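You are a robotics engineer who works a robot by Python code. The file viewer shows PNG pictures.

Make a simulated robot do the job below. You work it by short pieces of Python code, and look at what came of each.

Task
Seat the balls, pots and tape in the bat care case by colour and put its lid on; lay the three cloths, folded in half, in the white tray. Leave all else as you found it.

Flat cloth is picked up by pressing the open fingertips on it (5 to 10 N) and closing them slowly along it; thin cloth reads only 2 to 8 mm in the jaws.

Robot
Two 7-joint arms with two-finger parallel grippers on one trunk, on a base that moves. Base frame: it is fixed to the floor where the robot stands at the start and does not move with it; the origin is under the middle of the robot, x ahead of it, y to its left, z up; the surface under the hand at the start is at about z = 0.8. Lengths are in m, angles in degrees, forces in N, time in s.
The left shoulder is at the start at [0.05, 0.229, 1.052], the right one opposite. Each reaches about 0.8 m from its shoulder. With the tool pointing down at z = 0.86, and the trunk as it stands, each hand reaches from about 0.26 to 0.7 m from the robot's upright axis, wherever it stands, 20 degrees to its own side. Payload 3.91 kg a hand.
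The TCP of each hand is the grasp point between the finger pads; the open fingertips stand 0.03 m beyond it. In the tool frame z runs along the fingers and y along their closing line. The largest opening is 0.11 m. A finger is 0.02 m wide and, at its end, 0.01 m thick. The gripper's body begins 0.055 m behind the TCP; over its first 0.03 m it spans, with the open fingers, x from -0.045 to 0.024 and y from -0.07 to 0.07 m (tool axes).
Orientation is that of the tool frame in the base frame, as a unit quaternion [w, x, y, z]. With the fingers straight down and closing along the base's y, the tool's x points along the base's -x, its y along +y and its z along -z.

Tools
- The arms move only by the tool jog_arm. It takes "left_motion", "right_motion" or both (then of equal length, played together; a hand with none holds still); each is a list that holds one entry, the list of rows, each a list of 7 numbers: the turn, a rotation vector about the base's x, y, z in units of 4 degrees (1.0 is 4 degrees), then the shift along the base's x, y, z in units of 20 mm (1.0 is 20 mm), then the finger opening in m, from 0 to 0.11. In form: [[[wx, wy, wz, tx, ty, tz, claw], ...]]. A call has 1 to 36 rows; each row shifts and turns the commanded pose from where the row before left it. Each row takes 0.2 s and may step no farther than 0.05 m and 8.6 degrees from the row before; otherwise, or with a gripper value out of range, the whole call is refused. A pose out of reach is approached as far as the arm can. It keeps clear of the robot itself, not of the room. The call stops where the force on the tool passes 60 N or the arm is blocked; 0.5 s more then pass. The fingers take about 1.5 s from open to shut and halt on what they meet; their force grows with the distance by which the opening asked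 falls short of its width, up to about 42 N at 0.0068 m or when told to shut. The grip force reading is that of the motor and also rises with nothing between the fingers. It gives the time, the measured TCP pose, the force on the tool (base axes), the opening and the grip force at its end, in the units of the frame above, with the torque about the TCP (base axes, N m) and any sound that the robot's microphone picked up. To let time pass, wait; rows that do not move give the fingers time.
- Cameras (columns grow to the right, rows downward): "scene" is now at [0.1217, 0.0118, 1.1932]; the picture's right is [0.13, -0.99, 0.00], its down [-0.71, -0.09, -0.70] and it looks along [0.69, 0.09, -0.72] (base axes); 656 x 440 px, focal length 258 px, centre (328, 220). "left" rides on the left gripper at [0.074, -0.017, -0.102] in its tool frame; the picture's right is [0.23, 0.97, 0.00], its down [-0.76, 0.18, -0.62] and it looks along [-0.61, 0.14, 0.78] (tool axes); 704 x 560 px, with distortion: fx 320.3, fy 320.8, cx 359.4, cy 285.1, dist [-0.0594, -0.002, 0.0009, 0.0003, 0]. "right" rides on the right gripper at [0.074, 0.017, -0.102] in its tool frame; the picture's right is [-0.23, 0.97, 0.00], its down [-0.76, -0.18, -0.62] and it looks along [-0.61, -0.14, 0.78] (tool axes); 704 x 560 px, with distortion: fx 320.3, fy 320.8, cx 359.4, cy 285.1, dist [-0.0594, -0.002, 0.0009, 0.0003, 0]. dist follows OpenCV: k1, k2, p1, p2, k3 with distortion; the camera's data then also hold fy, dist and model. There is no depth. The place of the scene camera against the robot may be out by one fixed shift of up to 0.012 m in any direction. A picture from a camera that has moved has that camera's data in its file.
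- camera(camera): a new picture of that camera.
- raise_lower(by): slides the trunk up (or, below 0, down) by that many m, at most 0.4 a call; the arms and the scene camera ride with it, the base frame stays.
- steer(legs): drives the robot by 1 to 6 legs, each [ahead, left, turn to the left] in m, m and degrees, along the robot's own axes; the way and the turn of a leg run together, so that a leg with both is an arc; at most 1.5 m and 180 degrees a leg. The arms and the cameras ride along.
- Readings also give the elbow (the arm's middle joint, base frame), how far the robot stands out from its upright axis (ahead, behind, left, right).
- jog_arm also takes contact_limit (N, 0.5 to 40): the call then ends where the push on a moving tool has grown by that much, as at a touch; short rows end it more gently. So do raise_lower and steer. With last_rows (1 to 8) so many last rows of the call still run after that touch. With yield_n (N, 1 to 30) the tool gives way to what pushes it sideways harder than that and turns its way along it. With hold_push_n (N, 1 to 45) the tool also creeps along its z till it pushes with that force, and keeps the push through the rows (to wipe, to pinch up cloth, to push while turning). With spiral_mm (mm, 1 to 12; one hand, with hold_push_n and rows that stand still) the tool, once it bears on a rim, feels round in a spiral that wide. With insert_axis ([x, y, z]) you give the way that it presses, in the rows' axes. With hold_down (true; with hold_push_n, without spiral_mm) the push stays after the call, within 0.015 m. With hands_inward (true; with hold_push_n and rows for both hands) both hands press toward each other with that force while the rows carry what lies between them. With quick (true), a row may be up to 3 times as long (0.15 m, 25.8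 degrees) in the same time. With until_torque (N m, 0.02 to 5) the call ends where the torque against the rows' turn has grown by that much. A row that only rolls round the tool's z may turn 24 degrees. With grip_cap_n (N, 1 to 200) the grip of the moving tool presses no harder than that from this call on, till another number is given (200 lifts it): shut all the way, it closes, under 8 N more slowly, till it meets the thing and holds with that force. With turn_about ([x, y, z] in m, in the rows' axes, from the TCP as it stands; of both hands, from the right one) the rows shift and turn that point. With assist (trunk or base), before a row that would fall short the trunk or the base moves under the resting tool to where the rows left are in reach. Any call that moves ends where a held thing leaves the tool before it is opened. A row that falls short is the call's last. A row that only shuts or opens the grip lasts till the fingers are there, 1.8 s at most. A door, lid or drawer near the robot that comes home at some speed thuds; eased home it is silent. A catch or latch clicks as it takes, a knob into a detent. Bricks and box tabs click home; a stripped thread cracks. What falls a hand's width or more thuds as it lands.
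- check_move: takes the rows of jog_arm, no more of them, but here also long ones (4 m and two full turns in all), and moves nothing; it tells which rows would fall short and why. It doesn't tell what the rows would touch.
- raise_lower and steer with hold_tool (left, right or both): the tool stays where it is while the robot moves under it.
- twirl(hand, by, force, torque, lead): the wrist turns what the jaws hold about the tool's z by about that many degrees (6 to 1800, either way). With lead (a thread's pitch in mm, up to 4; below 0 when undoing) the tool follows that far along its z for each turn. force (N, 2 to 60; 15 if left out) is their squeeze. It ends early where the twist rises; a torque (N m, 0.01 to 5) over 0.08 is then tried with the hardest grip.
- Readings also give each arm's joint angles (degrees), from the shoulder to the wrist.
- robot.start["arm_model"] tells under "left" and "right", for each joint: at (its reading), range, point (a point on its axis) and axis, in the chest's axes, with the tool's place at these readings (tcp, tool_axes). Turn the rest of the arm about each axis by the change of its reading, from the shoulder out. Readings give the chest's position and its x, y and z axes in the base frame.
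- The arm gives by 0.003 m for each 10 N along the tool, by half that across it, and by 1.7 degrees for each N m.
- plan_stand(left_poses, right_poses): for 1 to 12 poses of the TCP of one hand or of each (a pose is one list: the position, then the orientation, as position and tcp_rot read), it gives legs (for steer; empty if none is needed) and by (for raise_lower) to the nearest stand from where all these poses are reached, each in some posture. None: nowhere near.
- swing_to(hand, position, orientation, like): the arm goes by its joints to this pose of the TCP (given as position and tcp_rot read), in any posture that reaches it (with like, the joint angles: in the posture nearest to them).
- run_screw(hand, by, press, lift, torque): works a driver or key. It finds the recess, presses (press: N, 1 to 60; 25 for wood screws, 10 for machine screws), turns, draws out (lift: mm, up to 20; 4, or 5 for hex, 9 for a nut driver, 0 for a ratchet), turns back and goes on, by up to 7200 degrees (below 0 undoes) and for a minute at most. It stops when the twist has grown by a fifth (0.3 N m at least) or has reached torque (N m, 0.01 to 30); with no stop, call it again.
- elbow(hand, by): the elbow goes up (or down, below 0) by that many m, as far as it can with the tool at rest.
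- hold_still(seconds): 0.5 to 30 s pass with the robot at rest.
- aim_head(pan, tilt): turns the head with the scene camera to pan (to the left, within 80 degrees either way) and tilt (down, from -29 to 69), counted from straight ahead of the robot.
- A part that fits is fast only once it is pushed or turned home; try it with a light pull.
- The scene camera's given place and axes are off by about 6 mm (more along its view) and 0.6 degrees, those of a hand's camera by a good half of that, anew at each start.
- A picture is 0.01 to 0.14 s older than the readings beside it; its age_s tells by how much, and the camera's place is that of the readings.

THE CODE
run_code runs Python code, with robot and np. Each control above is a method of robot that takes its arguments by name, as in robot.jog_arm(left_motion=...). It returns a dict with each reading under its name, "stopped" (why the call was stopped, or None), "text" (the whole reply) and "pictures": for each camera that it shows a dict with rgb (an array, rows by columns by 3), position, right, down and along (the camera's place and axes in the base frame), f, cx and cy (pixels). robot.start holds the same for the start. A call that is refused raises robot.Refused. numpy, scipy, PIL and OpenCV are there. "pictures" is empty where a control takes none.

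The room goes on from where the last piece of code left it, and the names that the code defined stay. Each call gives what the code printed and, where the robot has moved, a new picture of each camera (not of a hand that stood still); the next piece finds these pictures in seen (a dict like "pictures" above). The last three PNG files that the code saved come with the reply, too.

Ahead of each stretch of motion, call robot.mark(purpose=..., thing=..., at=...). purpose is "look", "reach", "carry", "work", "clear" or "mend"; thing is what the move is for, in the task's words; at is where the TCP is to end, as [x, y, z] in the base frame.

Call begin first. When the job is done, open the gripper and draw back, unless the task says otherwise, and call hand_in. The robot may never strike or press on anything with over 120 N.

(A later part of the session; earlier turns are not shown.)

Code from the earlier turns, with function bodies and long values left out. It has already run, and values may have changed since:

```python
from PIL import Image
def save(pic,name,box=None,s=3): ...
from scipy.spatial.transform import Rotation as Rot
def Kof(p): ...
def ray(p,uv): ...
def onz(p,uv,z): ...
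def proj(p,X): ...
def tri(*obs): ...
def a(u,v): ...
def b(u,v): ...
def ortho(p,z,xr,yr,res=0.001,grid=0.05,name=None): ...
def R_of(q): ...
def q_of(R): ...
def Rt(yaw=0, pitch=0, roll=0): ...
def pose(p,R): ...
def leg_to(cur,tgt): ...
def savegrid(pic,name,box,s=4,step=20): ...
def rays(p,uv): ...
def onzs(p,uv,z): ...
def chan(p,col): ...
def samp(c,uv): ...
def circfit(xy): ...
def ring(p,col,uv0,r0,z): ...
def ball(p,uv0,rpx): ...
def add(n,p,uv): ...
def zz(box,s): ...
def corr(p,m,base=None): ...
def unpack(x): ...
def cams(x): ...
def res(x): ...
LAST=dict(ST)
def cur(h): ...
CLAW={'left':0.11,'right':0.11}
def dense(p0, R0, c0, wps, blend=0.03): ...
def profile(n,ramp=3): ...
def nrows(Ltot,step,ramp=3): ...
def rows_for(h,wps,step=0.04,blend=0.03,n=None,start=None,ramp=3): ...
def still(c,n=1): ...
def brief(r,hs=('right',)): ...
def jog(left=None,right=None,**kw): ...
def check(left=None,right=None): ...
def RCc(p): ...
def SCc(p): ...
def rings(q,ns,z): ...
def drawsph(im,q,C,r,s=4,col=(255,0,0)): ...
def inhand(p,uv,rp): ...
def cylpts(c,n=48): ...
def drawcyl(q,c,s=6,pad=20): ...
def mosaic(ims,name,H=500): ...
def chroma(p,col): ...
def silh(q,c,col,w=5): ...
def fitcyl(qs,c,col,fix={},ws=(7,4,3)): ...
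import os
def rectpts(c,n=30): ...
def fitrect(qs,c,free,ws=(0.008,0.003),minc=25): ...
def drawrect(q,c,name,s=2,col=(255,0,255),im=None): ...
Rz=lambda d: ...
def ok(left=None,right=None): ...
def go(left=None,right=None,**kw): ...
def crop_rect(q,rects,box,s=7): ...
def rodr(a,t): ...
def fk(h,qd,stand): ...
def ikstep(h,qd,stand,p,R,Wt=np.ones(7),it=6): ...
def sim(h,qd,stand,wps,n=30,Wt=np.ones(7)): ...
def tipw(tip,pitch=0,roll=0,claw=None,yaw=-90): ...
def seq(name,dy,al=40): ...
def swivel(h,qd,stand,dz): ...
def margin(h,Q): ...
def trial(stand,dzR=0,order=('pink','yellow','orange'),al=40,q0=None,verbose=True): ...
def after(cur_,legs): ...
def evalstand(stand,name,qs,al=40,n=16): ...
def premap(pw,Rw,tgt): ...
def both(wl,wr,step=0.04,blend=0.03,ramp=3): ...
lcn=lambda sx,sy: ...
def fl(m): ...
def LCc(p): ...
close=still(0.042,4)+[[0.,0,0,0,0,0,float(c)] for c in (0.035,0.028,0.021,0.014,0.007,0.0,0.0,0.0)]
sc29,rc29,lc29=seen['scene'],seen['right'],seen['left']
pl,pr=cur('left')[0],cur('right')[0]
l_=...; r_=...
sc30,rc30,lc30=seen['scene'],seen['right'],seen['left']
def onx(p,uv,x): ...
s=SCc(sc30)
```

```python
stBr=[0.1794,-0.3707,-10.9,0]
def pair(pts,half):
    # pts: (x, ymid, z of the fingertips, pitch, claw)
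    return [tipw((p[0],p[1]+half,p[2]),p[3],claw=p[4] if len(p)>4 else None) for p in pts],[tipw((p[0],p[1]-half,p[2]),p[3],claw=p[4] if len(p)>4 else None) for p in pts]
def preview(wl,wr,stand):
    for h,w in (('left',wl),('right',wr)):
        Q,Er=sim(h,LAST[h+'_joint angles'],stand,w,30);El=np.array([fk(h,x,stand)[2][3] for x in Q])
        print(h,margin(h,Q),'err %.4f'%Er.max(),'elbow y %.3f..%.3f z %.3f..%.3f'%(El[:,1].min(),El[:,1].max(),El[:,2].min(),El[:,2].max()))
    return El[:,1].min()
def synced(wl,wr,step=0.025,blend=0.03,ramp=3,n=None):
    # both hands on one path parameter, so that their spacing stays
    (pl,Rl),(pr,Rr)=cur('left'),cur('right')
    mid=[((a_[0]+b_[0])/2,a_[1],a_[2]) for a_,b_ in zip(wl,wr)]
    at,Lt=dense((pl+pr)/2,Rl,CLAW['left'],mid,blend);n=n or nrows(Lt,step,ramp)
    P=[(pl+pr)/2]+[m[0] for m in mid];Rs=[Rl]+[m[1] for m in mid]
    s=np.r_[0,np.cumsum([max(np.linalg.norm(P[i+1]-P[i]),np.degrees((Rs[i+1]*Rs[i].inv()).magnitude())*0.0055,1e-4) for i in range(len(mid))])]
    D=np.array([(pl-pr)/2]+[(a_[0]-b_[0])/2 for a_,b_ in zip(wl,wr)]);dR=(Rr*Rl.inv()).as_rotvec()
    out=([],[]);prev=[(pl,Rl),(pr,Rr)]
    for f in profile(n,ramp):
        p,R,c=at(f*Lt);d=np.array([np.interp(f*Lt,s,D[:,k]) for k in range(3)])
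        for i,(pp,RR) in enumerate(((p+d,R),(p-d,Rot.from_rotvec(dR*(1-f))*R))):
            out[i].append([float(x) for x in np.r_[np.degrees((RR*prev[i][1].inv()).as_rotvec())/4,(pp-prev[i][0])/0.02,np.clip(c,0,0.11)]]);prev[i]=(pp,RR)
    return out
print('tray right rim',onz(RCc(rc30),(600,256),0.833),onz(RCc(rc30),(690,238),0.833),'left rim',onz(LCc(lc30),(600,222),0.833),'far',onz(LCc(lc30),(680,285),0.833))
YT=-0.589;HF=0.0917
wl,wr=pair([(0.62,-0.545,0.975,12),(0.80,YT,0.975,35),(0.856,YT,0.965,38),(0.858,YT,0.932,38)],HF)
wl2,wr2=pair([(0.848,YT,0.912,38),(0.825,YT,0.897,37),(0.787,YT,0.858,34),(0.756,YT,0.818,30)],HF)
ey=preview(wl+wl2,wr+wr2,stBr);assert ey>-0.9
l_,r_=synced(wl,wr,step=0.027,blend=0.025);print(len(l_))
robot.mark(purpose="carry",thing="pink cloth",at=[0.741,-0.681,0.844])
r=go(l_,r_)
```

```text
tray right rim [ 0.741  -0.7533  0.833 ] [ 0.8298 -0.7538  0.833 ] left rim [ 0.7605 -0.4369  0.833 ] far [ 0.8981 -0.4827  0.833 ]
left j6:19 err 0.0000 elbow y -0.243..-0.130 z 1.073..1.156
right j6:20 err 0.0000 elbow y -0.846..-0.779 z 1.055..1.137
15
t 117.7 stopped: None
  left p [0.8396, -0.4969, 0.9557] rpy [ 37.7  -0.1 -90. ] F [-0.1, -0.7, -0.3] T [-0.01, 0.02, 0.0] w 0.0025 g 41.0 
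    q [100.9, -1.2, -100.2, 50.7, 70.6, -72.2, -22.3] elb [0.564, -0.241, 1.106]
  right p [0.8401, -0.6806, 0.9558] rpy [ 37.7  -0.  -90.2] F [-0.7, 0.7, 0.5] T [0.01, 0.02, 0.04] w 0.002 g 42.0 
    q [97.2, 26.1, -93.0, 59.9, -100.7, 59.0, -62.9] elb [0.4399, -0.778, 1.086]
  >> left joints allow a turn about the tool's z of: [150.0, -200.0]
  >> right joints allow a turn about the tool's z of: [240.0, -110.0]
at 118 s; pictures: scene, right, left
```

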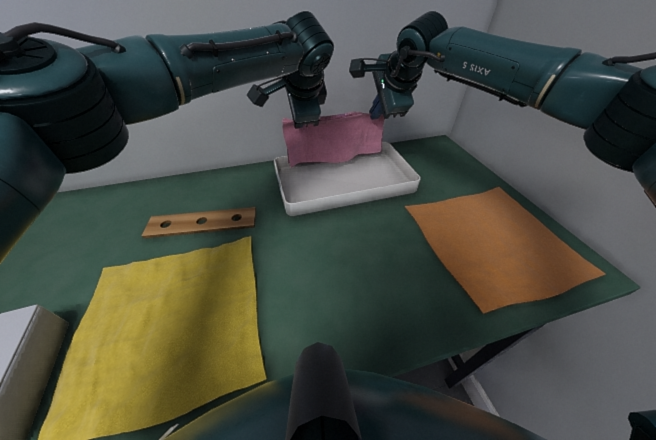

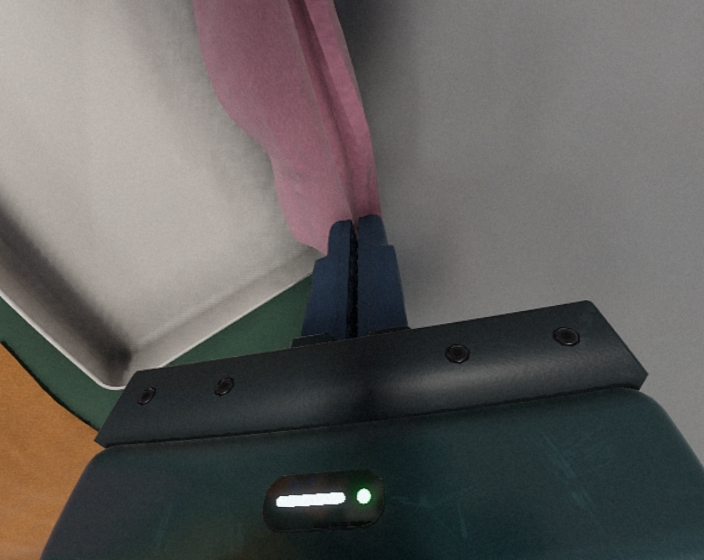

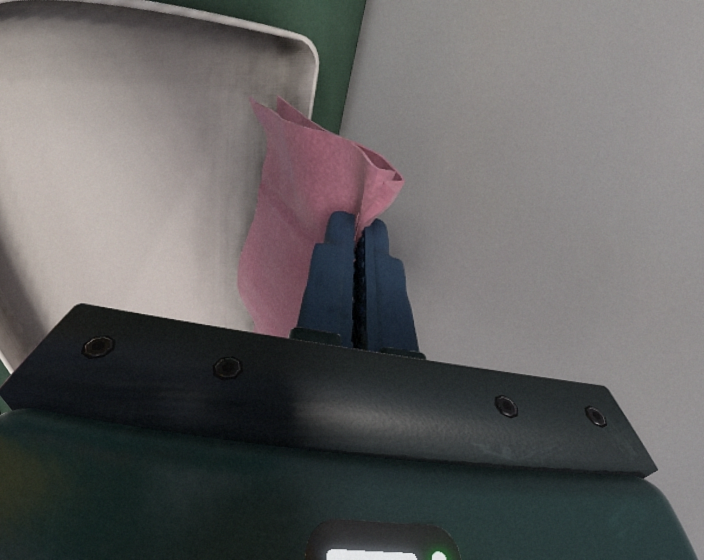

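```python
sc31,rc31,lc31=seen['scene'],seen['right'],seen['left']
savegrid(sc31,'a.png',(260,100,430,225),8,10)
def ony(p,uv,y):
    o,v=ray(p,uv);return o+v*(y-o[1])/v[1]
print('left corners',tri((LCc(lc31),(250,99)),(SCc(sc31),(288.5,165))),onz(LCc(lc31),(278,97),0.825))
print('right corner',tri((RCc(rc31),(297,243)),(SCc(sc31),(381,151))),onz(RCc(rc31),(322,252),0.825))
print('tray left rim',onz(LCc(lc31),(200,12),0.833),'far',onz(LCc(lc31),(317,85),0.833),'right rim',onz(RCc(rc31),(50,345),0.833),'far',onz(RCc(rc31),(250,310),0.833))
```

```text
left corners (array([ 0.8471, -0.4629,  0.8353]), [0.0034, 0.0034]) [ 0.8692 -0.4661  0.825 ]
right corner (array([ 0.8642, -0.7234,  0.822 ]), [0.0038, 0.0038]) [ 0.8804 -0.7452  0.825 ]
tray left rim [ 0.8228 -0.4313  0.833 ] far [ 0.8901 -0.4556  0.833 ] right rim [ 0.6978 -0.6973  0.833 ] far [ 0.8049 -0.7513  0.833 ]
at 118 s; pictures: a.png
```

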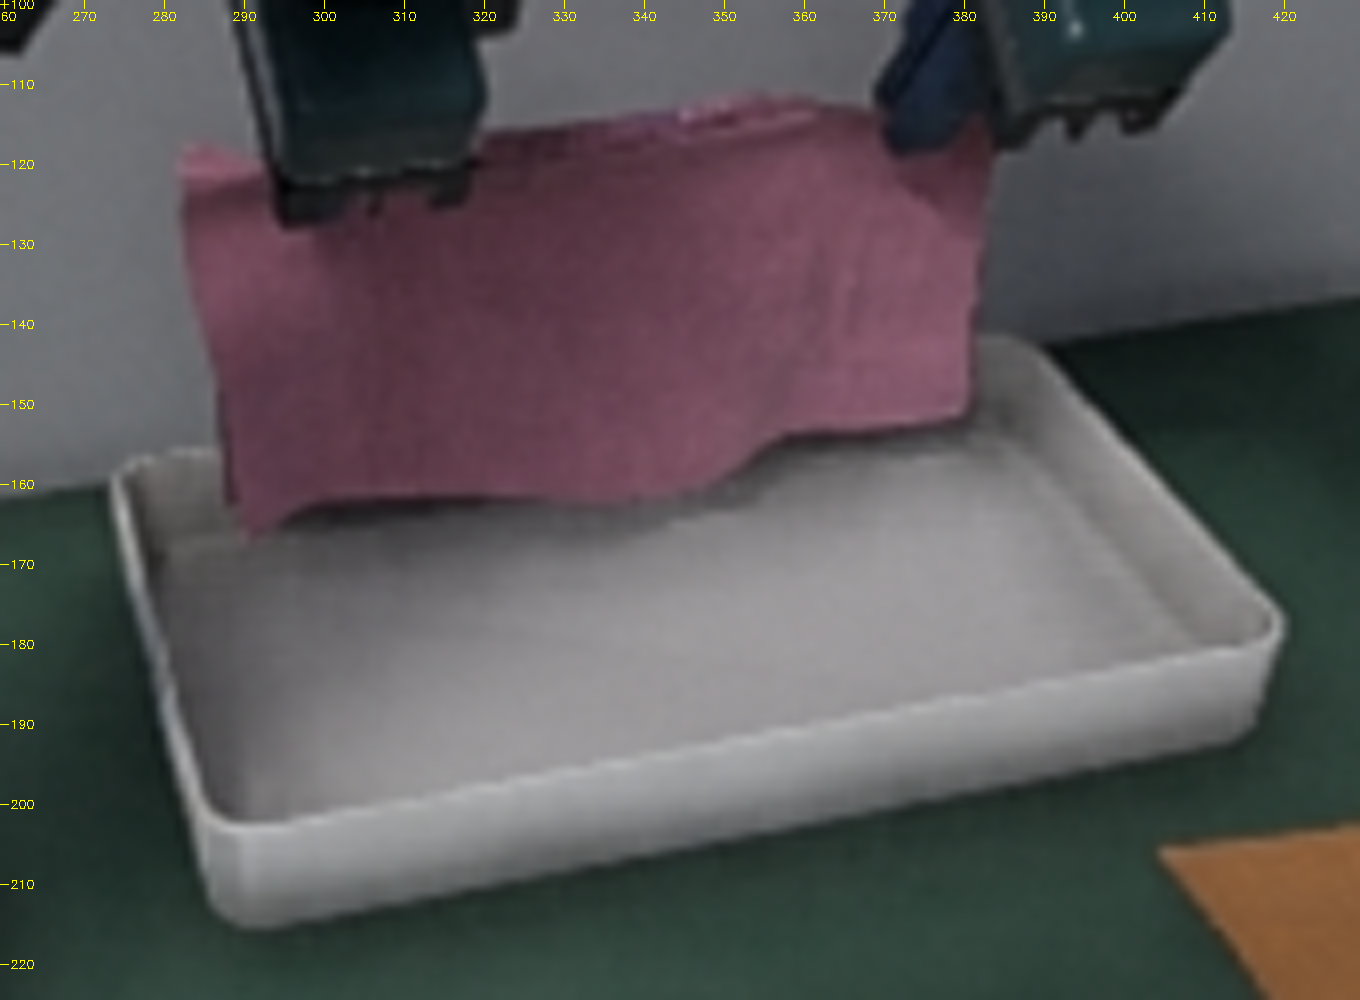

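```python
wl2,wr2=pair([(0.853,YT,0.912,38),(0.826,YT,0.896,37),(0.787,YT,0.858,34),(0.756,YT,0.818,30)],HF)
l_,r_=synced(wl2,wr2,step=0.013,blend=0.012);print(len(l_))
robot.mark(purpose="carry",thing="pink cloth",at=[0.741,-0.681,0.844])
r=go(l_,r_)
```

```text
14
t 121.1 stopped: None
  left p [0.7406, -0.4973, 0.8439] rpy [ 29.9  -0.2 -90.2] F [-0.1, -0.6, -0.2] T [-0.02, 0.0, -0.03] w 0.0025 g 41.0 
    q [94.9, 4.6, -105.3, 75.3, 67.9, -73.4, -2.1] elb [0.5761, -0.211, 1.074]
  right p [0.7411, -0.6811, 0.8432] rpy [ 30.2   0.2 -90.1] F [-0.3, 0.8, 0.3] T [0.02, 0.0, 0.04] w 0.002 g 41.9 
    q [91.5, 40.3, -100.3, 86.8, -108.5, 57.0, -47.0] elb [0.392, -0.8369, 1.0552]
  >> left joints allow a turn about the tool's z of: [170.0, -220.0]
  >> right joints allow a turn about the tool's z of: [230.0, -130.0]
at 121 s; pictures: scene, right, left
```

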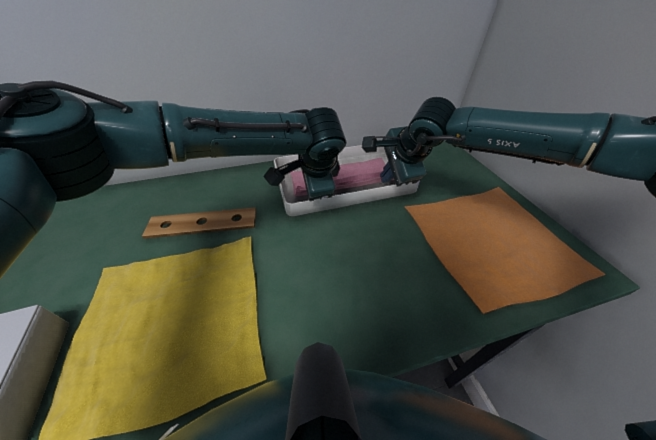

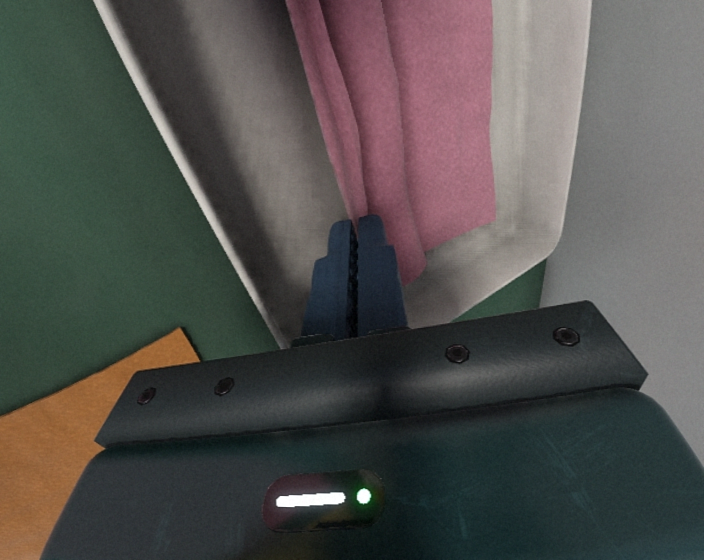

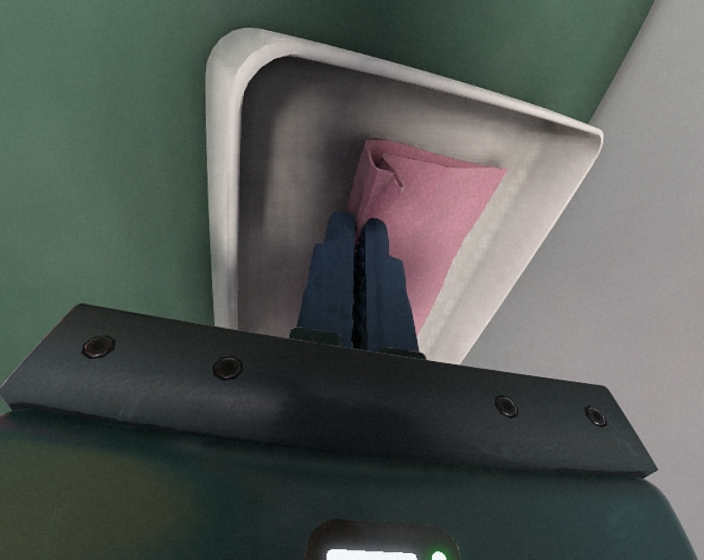

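```python
sc32,rc32,lc32=seen['scene'],seen['right'],seen['left']
savegrid(lc32,'a.png',(310,110,530,350),5,10)
savegrid(rc32,'b.png',(260,0,520,320),4,20)
print(onz(LCc(lc32),(506,169),0.803),onz(LCc(lc32),(368,140),0.806),onz(LCc(lc32),(455,255),0.803),onz(RCc(rc32),(496,219),0.803),onz(RCc(rc32),(492,60),0.803))
savegrid(sc32,'c.png',(260,130,430,225),8,10)
```

```text
[ 0.8627 -0.4696  0.803 ] [ 0.7581 -0.46    0.806 ] [ 0.8537 -0.5322  0.803 ] [ 0.8643 -0.7268  0.803 ] [ 0.8597 -0.6305  0.803 ]
at 121 s; pictures: a.png, b.png, c.png
```

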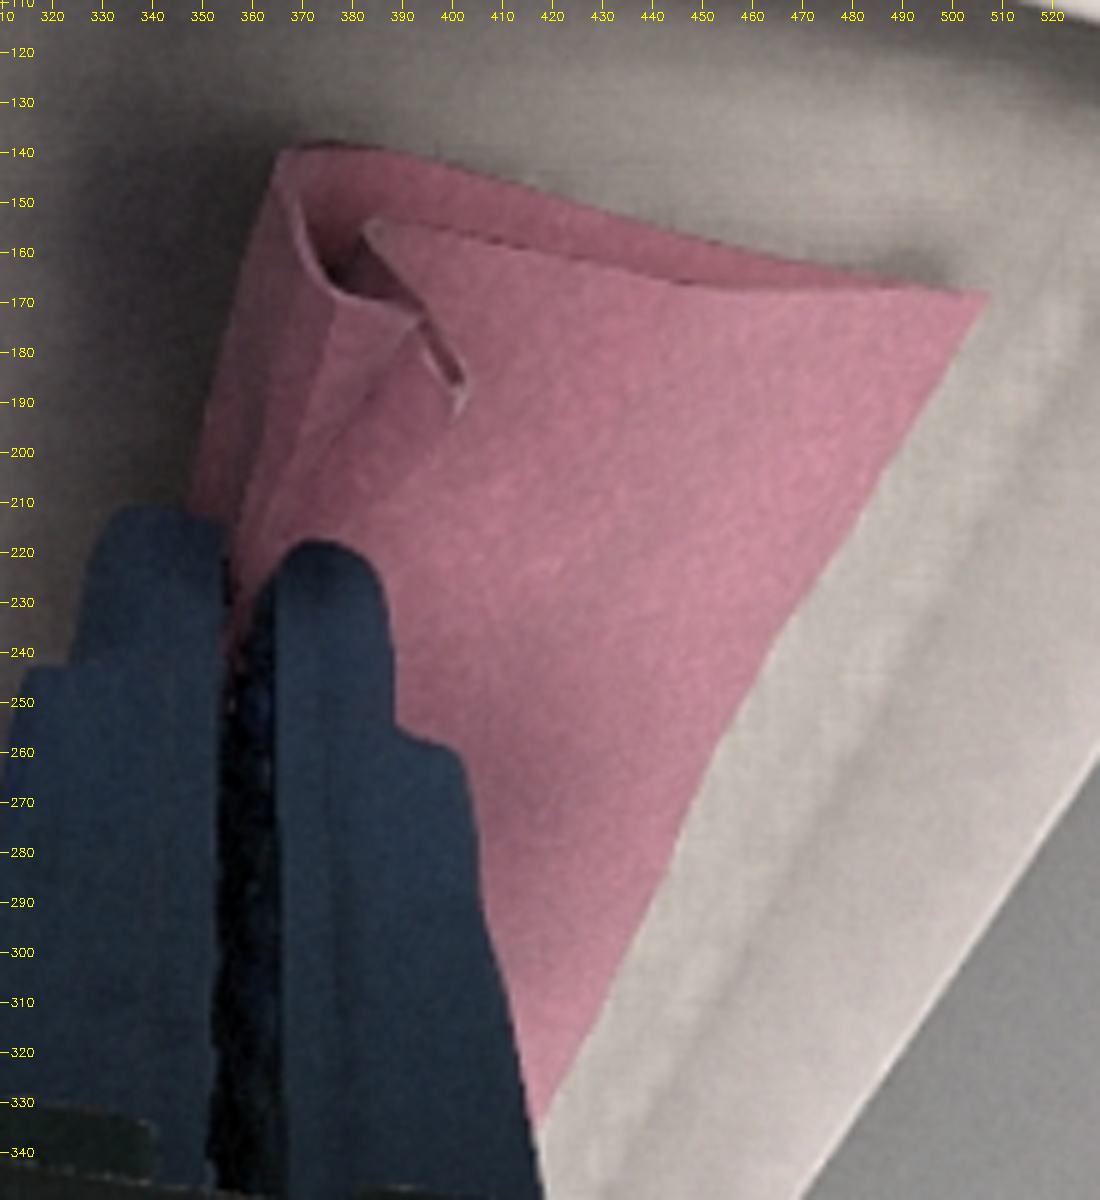

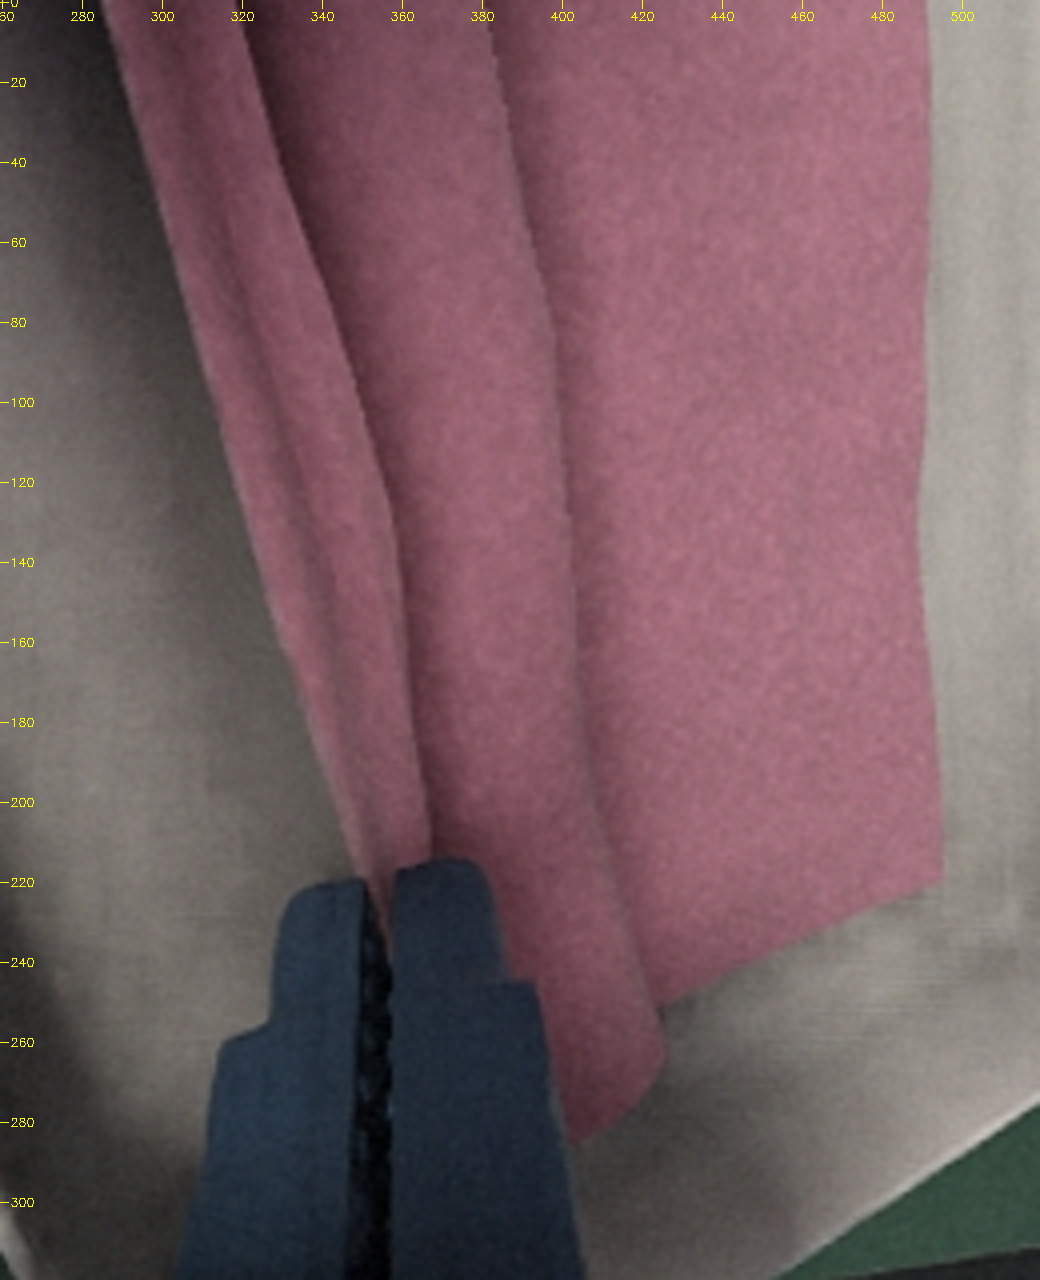

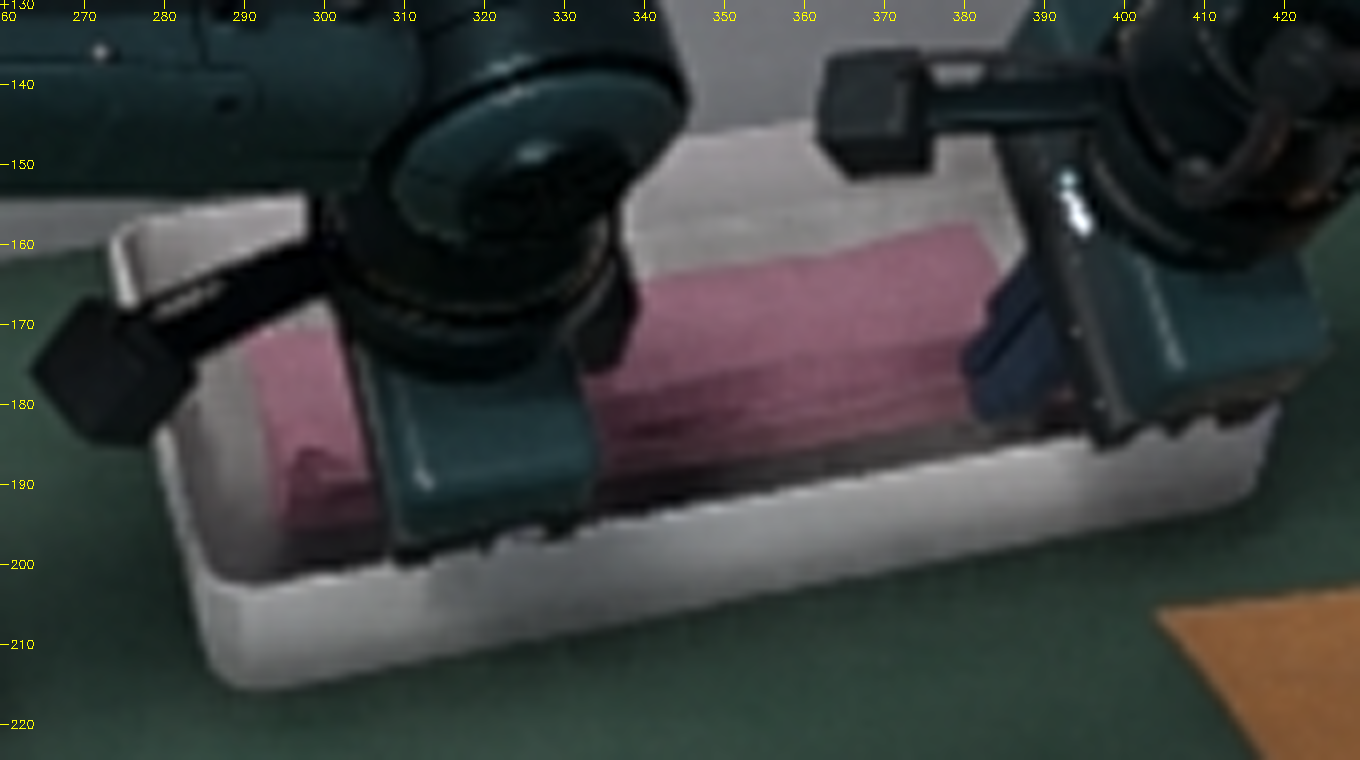

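```python
wl,wr=pair([(0.745,YT,0.821,37)],HF)
l_,r_=synced(wl,wr,step=0.011,n=4,ramp=2)
robot.mark(purpose="carry",thing="pink cloth",at=[0.727,-0.681,0.845])
r=go(l_,r_)
robot.mark(purpose="clear",thing="pink cloth",at=[0.68,-0.681,0.92])
r=jog(still(0.015,2),still(0.015,2))
wl,wr=pair([(0.722,YT,0.856,37,0.015),(0.695,YT,0.90,25,0.03)],HF)
l_,r_=synced(wl,wr,step=0.018,blend=0.015)
r=go(l_,r_)
```

```text
t 122.5 stopped: None
  left p [0.7267, -0.4977, 0.8454] rpy [ 37.3  -0.1 -89.8] F [-0.2, -0.9, -0.5] T [0.03, -0.01, 0.01] w 0.0025 g 40.9 
    q [96.1, 4.6, -108.1, 82.5, 59.9, -75.0, 7.7] elb [0.5749, -0.211, 1.0788]
  right p [0.7261, -0.6805, 0.8458] rpy [ 37.1  -0.3 -90. ] F [-0.5, 0.5, 0.5] T [0.03, 0.04, 0.05] w 0.002 g 41.8 
    q [90.7, 45.0, -100.9, 95.9, -119.7, 53.5, -38.1] elb [0.3731, -0.853, 1.051]
  >> left joints allow a turn about the tool's z of: [180.0, -220.0]
  >> right joints allow a turn about the tool's z of: [260.0, -150.0]
t 123.3 stopped: None
  left p [0.7269, -0.4975, 0.8454] rpy [ 37.2   0.1 -89.9] F [-0.2, -0.3, -0.4] T [0.05, -0.06, 0.02] w 0.0145 g 0.0 
    q [96.1, 4.6, -108.1, 82.4, 59.9, -75.0, 7.6] elb [0.5749, -0.211, 1.0788]
  right p [0.7261, -0.6806, 0.8458] rpy [ 37.1  -0.3 -90. ] F [-0.5, 0.1, 0.4] T [-0.01, -0.01, 0.02] w 0.015 g 0.0 
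    q [90.7, 45.0, -100.9, 95.9, -119.7, 53.5, -38.2] elb [0.3731, -0.853, 1.051]
  >> left joints allow a turn about the tool's z of: [180.0, -220.0]
  >> right joints allow a turn about the tool's z of: [260.0, -150.0]
t 125.3 stopped: None
  left p [0.6825, -0.4975, 0.9276] rpy [ 25.1   0.2 -89.9] F [-0.1, -0.2, -0.2] T [0.04, -0.03, 0.01] w 0.0301 g 0.0 
    q [103.3, 6.6, -97.8, 84.8, 78.6, -84.8, 0.0] elb [0.57, -0.1999, 1.1201]
  right p [0.6831, -0.6805, 0.9277] rpy [ 25.   -0.  -89.9] F [-0.5, 0.4, 0.5] T [-0.04, -0.03, 0.0] w 0.0286 g 0.0 
    q [100.9, 47.0, -96.0, 98.4, -99.0, 72.0, -47.4] elb [0.3611, -0.8589, 1.0919]
  >> left joints allow a turn about the tool's z of: [170.0, -190.0]
  >> right joints allow a turn about the tool's z of: [220.0, -120.0]
at 125 s; pictures: scene, right, left
```

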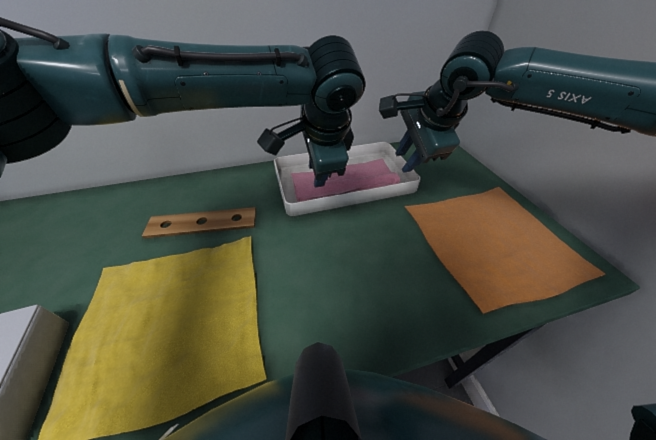

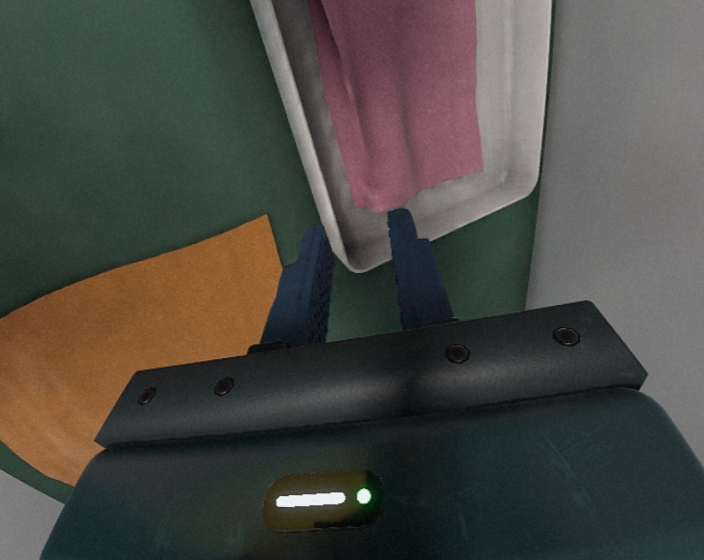

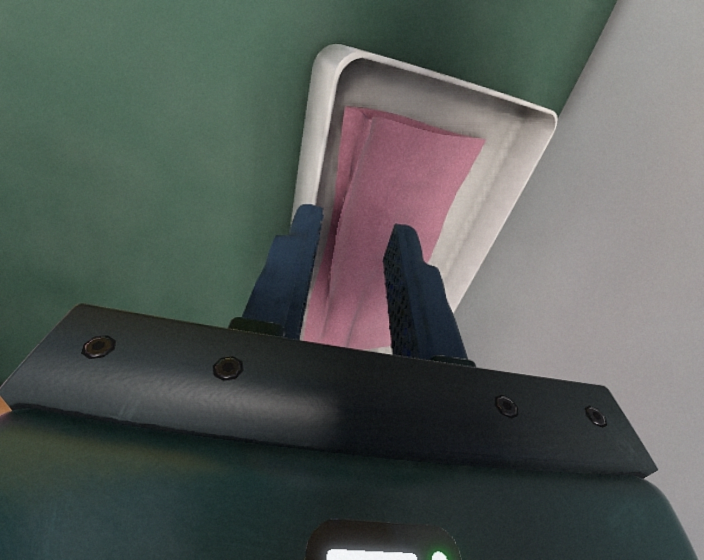

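```python
sc33,rc33,lc33=seen['scene'],seen['right'],seen['left']
def traymap(ps,name,z=0.805):
    ims=[]
    for q in ps:
        ortho(q,z,(0.68,0.92),(-0.78,-0.40),0.0005,grid=0.05,name='t.png');ims.append(np.array(Image.open('t.png')))
    os.remove('t.png');Image.fromarray(np.concatenate(ims,1)).save(name)
traymap([LCc(lc33),RCc(rc33)],'a.png')
savegrid(lc33,'b.png',(290,80,510,360),4)
savegrid(rc33,'c.png',(290,0,510,230),4)
```

```text
at 125 s; pictures: a.png, b.png, c.png
```

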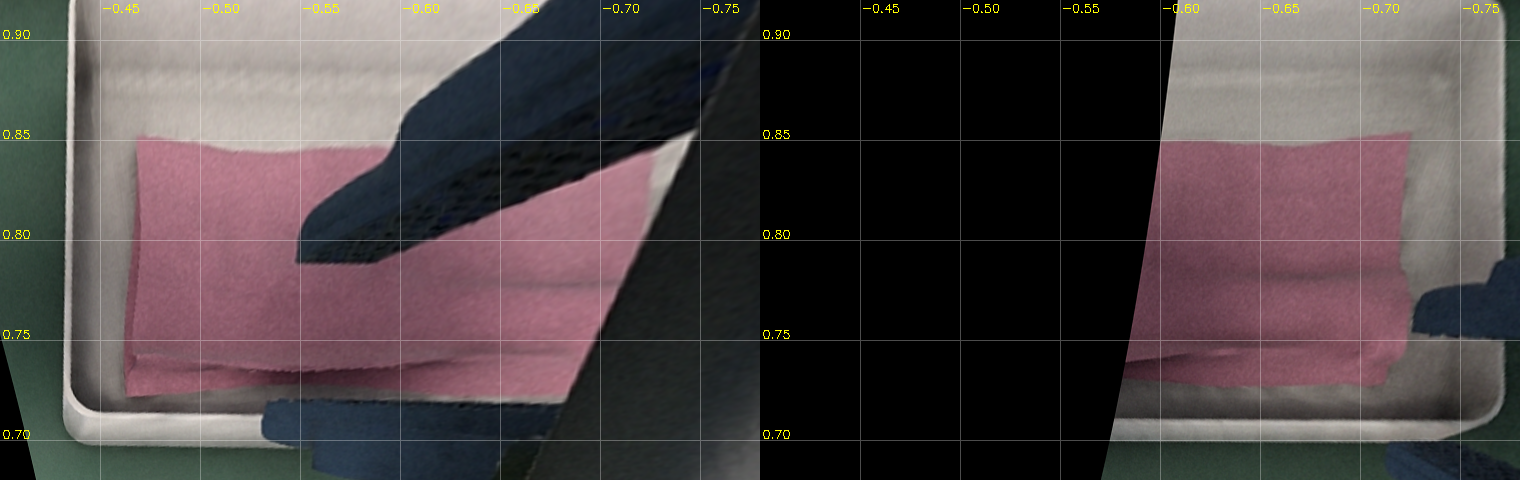

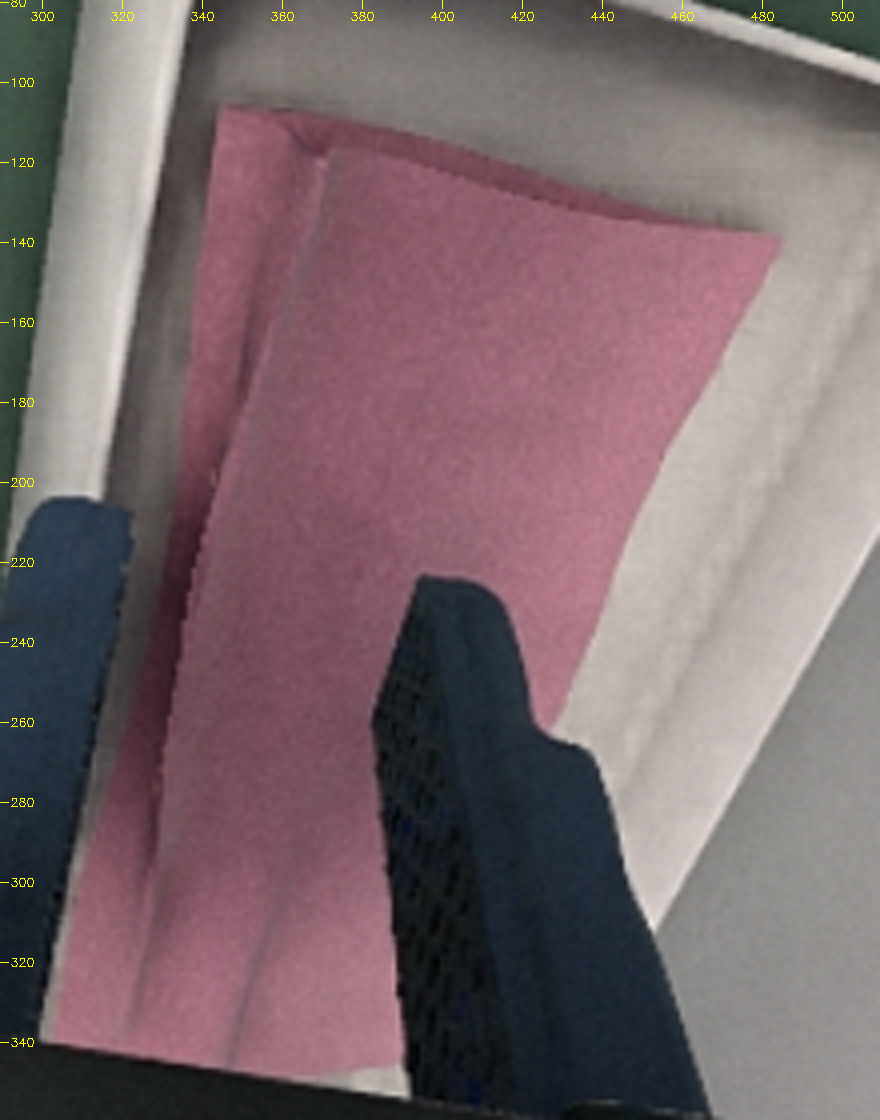

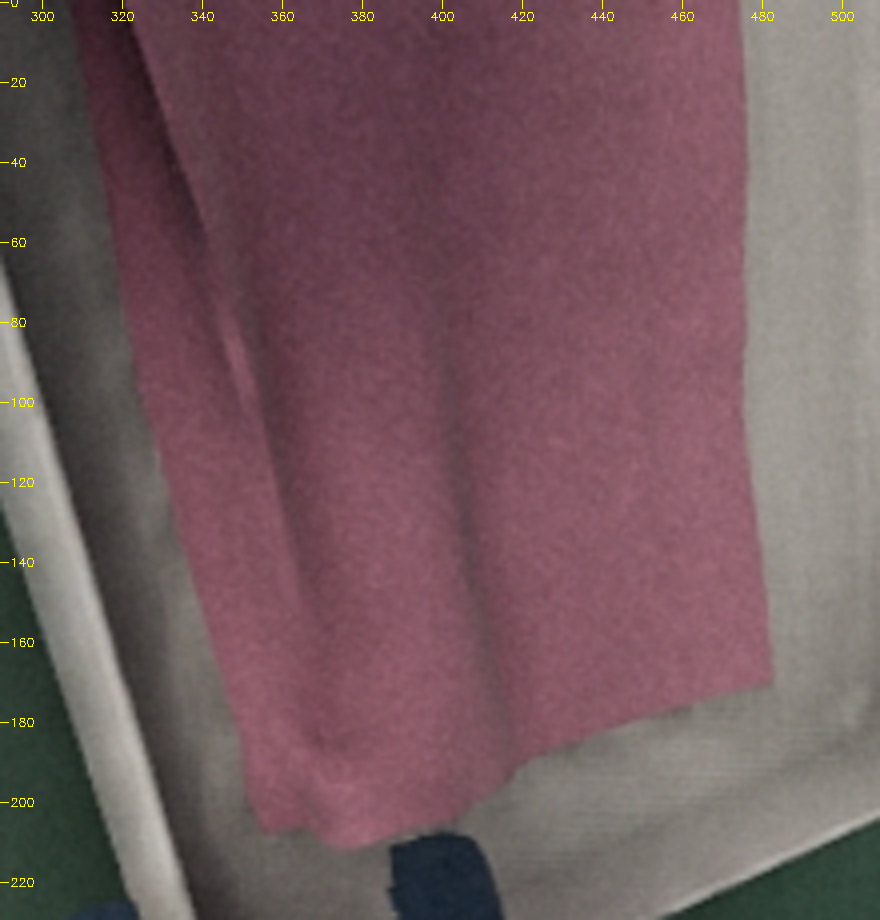

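```python
RP=Rt(-89.7)
PL,PR=np.array([0.533,-0.122]),np.array([0.534,-0.306])
wl=[((0.62,-0.39,0.93),Rt(-90,12),0.056),((*PL,0.92),RP),((*PL,0.836),)]
wr=[((0.62,-0.574,0.93),Rt(-90,12),0.056),((*PR,0.92),RP),((*PR,0.836),)]
ey=preview(wl,wr,stBr);assert ey>-0.9
l_,r_=synced(wl,wr,step=0.04,blend=0.04)
robot.mark(purpose="reach",thing="yellow cloth",at=[0.534,-0.306,0.83])
r=go(l_,r_)
```

```text
left j4:8 err 0.0000 elbow y -0.184..0.134 z 1.053..1.122
right j2:14 err 0.0000 elbow y -0.855..-0.600 z 1.075..1.122
Traceback (most recent call last):
  File "code76", line 7, in <module>
    l_,r_=synced(wl,wr,step=0.04,blend=0.04)
          ~~~~~~^^^^^^^^^^^^^^^^^^^^^^^^^^^^
  File "code70", line 14, in synced
    mid=[((a_[0]+b_[0])/2,a_[1],a_[2]) for a_,b_ in zip(wl,wr)]
          ~~~~~~~~~~~~~^~
TypeError: unsupported operand type(s) for /: 'tuple' and 'int'
at 125 s; pictures: none, as the robot has not moved
```

```python
def full(w):
    out=[];R=None
    for x in w:
        R=x[1] if len(x)>1 and x[1] is not None else R
        out.append((np.array(x[0],float),R,x[2] if len(x)>2 else None))
    return out
l_,r_=synced(full(wl),full(wr),step=0.04,blend=0.04)
robot.mark(purpose="reach",thing="yellow cloth",at=[0.534,-0.306,0.83])
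r=go(l_,r_)
```

```text
t 128.8 stopped: None
  left p [0.5331, -0.1221, 0.8354] rpy [ -0.1  -0.2 -89.7] F [0.2, 0.1, 0.3] T [-0.01, 0.01, 0.0] w 0.0571 g 0.0 
    q [92.6, 84.6, -98.9, 135.8, 85.9, -85.2, -27.4] elb [0.377, 0.134, 1.051]
  right p [0.5337, -0.3062, 0.8351] rpy [  0.    0.2 -89.8] F [0.2, 0.3, 0.0] T [-0.04, 0.02, 0.0] w 0.0565 g 0.0 
    q [95.5, -8.7, -99.7, 89.2, -84.3, 79.5, -4.3] elb [0.4929, -0.6, 1.077]
  >> left joints allow a turn about the tool's z of: [140.0, -200.0]
  >> right joints allow a turn about the tool's z of: [180.0, -160.0]
at 129 s; pictures: scene, right, left
```

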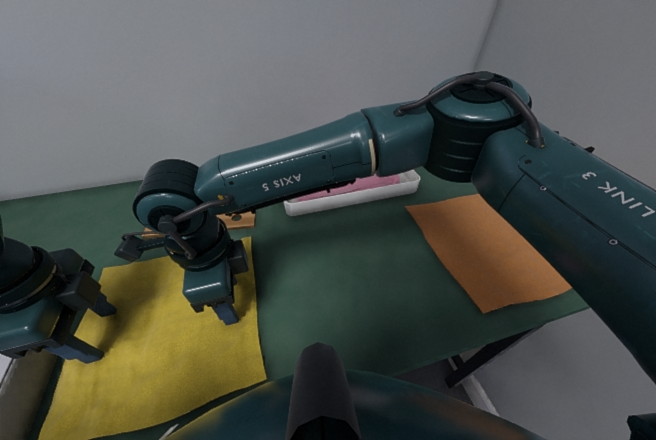

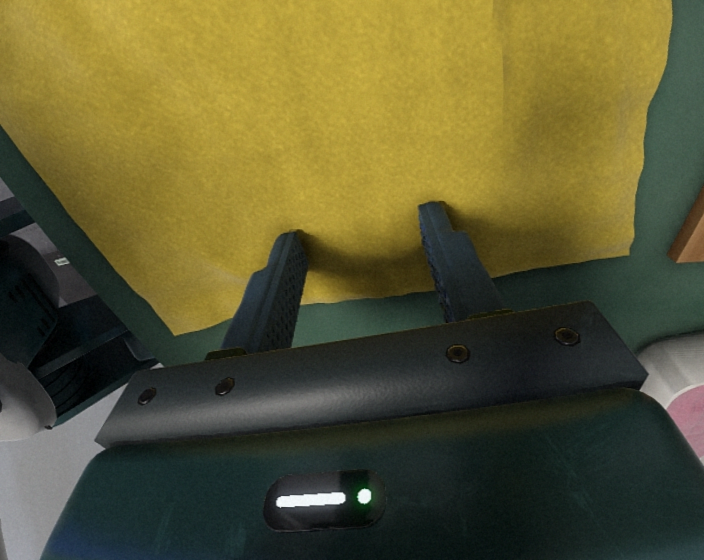

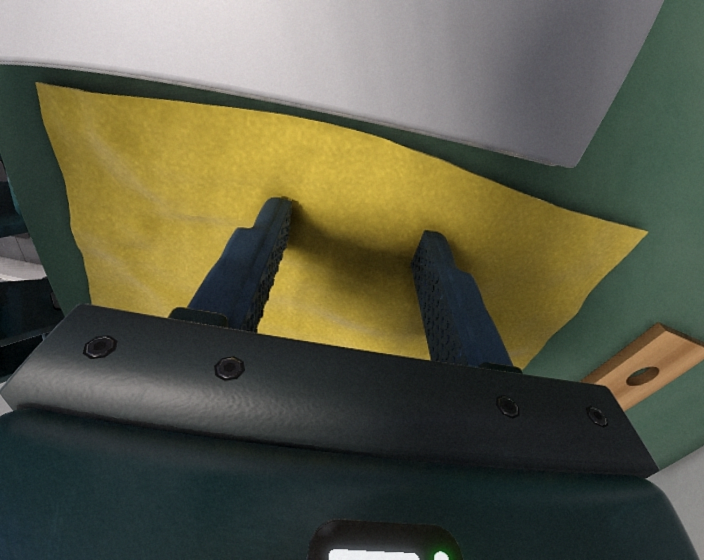

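```python
rc34,lc34=seen['right'],seen['left']
cr=[onz(RCc(rc34),uv,0.801) for uv in [(174,335),(629,255)]];cl_=[onz(LCc(lc34),uv,0.80) for uv in [(36,82),(648,231)]]
print(cr,cl_,(cr[0]+cr[1])/2,(cl_[0]+cl_[1])/2)
assert abs((cr[0]+cr[1])[0]/2-0.5337)<0.005 and abs((cl_[0]+cl_[1])[0]/2-0.5331)<0.005
robot.mark(purpose="work",thing="yellow cloth",at=[0.534,-0.306,0.831])
close=still(0.056,5)+[[0.,0,0,0,0,0,float(c)] for c in (0.049,0.042,0.035,0.028,0.021,0.014,0.007,0.0,0.0,0.0)]
r=jog(close,close,hold_push_n=7)
```

```text
[array([ 0.4013, -0.3527,  0.801 ]), array([ 0.6701, -0.35  ,  0.801 ])] [array([ 0.401 , -0.0873,  0.8   ]), array([ 0.6691, -0.0887,  0.8   ])] [ 0.5357 -0.3513  0.801 ] [ 0.5351 -0.088   0.8   ]
t 133.3 stopped: None
  left p [0.5335, -0.1223, 0.8298] rpy [  0.2  -0.2 -89.4] F [0.7, 0.2, 8.6] T [0.0, -0.03, 0.01] w 0.0025 g 42.2 
    q [91.5, 84.4, -99.1, 135.7, 84.7, -84.3, -27.0] elb [0.3781, 0.1338, 1.05]
  right p [0.5333, -0.306, 0.8309] rpy [  0.2   0.4 -89.8] F [0.8, 1.9, 3.7] T [-0.01, -0.05, 0.01] w 0.0026 g 34.0 
    q [95.0, -8.6, -100.1, 89.3, -84.9, 78.8, -4.1] elb [0.4931, -0.6, 1.0749]
  >> left joints allow a turn about the tool's z of: [140.0, -190.0]
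  >> right joints allow a turn about the tool's z of: [180.0, -160.0]
at 133 s; pictures: scene, right, left
```

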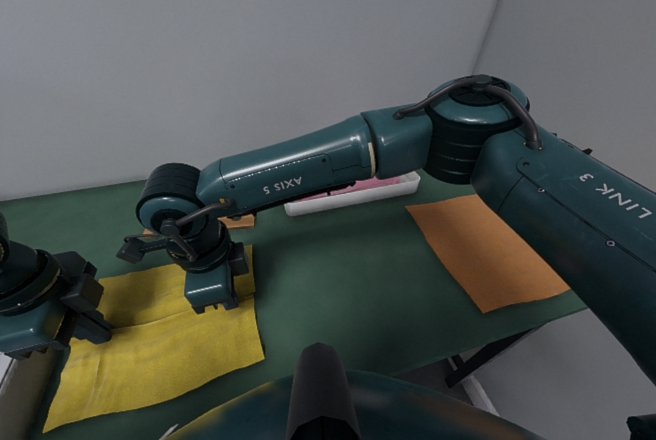

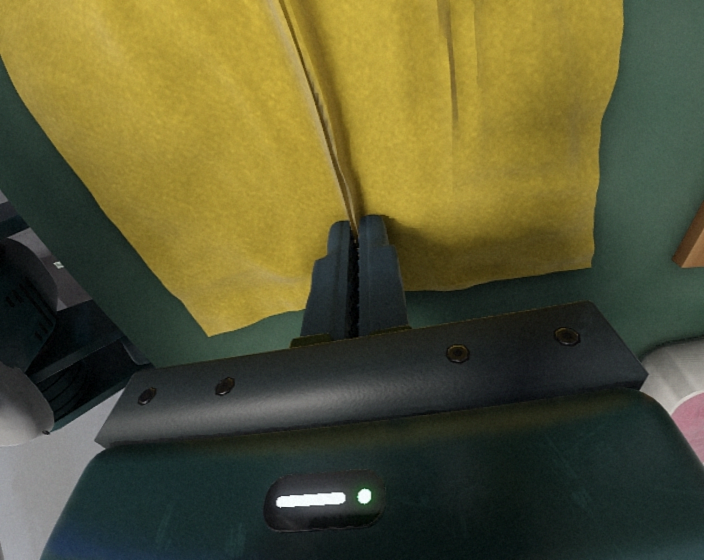

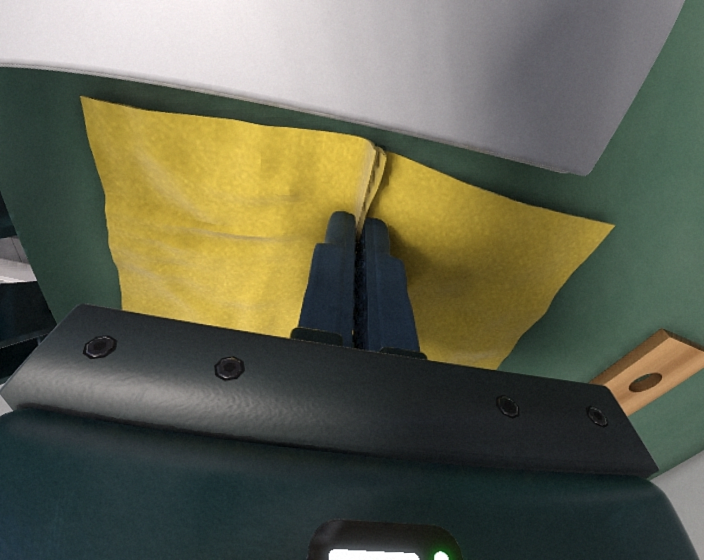

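```python
pl,pr=cur('left')[0],cur('right')[0];HF=float(np.linalg.norm((pl-pr)[:2])/2);ym=(pl[1]+pr[1])/2;print(HF,ym)
wl,wr=pair([(0.5335,ym,0.955,0),(0.62,-0.43,0.978,10),(0.80,YT,0.978,33),(0.851,YT,0.968,37),(0.853,YT,0.937,37)],HF)
ey=preview(wl,wr,stBr);assert ey>-0.9
l_,r_=synced(wl,wr,step=0.028,blend=0.03);print(len(l_))
robot.mark(purpose="carry",thing="yellow cloth",at=[0.729,-0.681,0.849])
r=go(l_,r_)
```

```text
0.09185005443656523 -0.21415
left j4:8 err 0.0000 elbow y -0.241..0.135 z 1.053..1.147
right j2:15 err 0.0000 elbow y -0.809..-0.601 z 1.083..1.153
27
t 139.2 stopped: None
  left p [0.8334, -0.4989, 0.9598] rpy [ 36.9   0.  -90.1] F [-0.1, -2.9, -0.3] T [-0.03, 0.02, -0.02] w 0.0025 g 41.2 
    q [100.4, -1.0, -97.7, 51.5, 69.4, -74.3, -22.7] elb [0.5651, -0.2411, 1.105]
  right p [0.835, -0.6813, 0.9584] rpy [ 36.8  -0.3 -89.8] F [-0.4, 2.9, 0.7] T [0.04, 0.06, 0.06] w 0.0026 g 33.5 
    q [95.8, 26.6, -89.3, 60.7, -102.8, 62.0, -63.8] elb [0.439, -0.7801, 1.081]
  >> left joints allow a turn about the tool's z of: [150.0, -200.0]
  >> right joints allow a turn about the tool's z of: [240.0, -110.0]
at 139 s; pictures: scene, right, left
```

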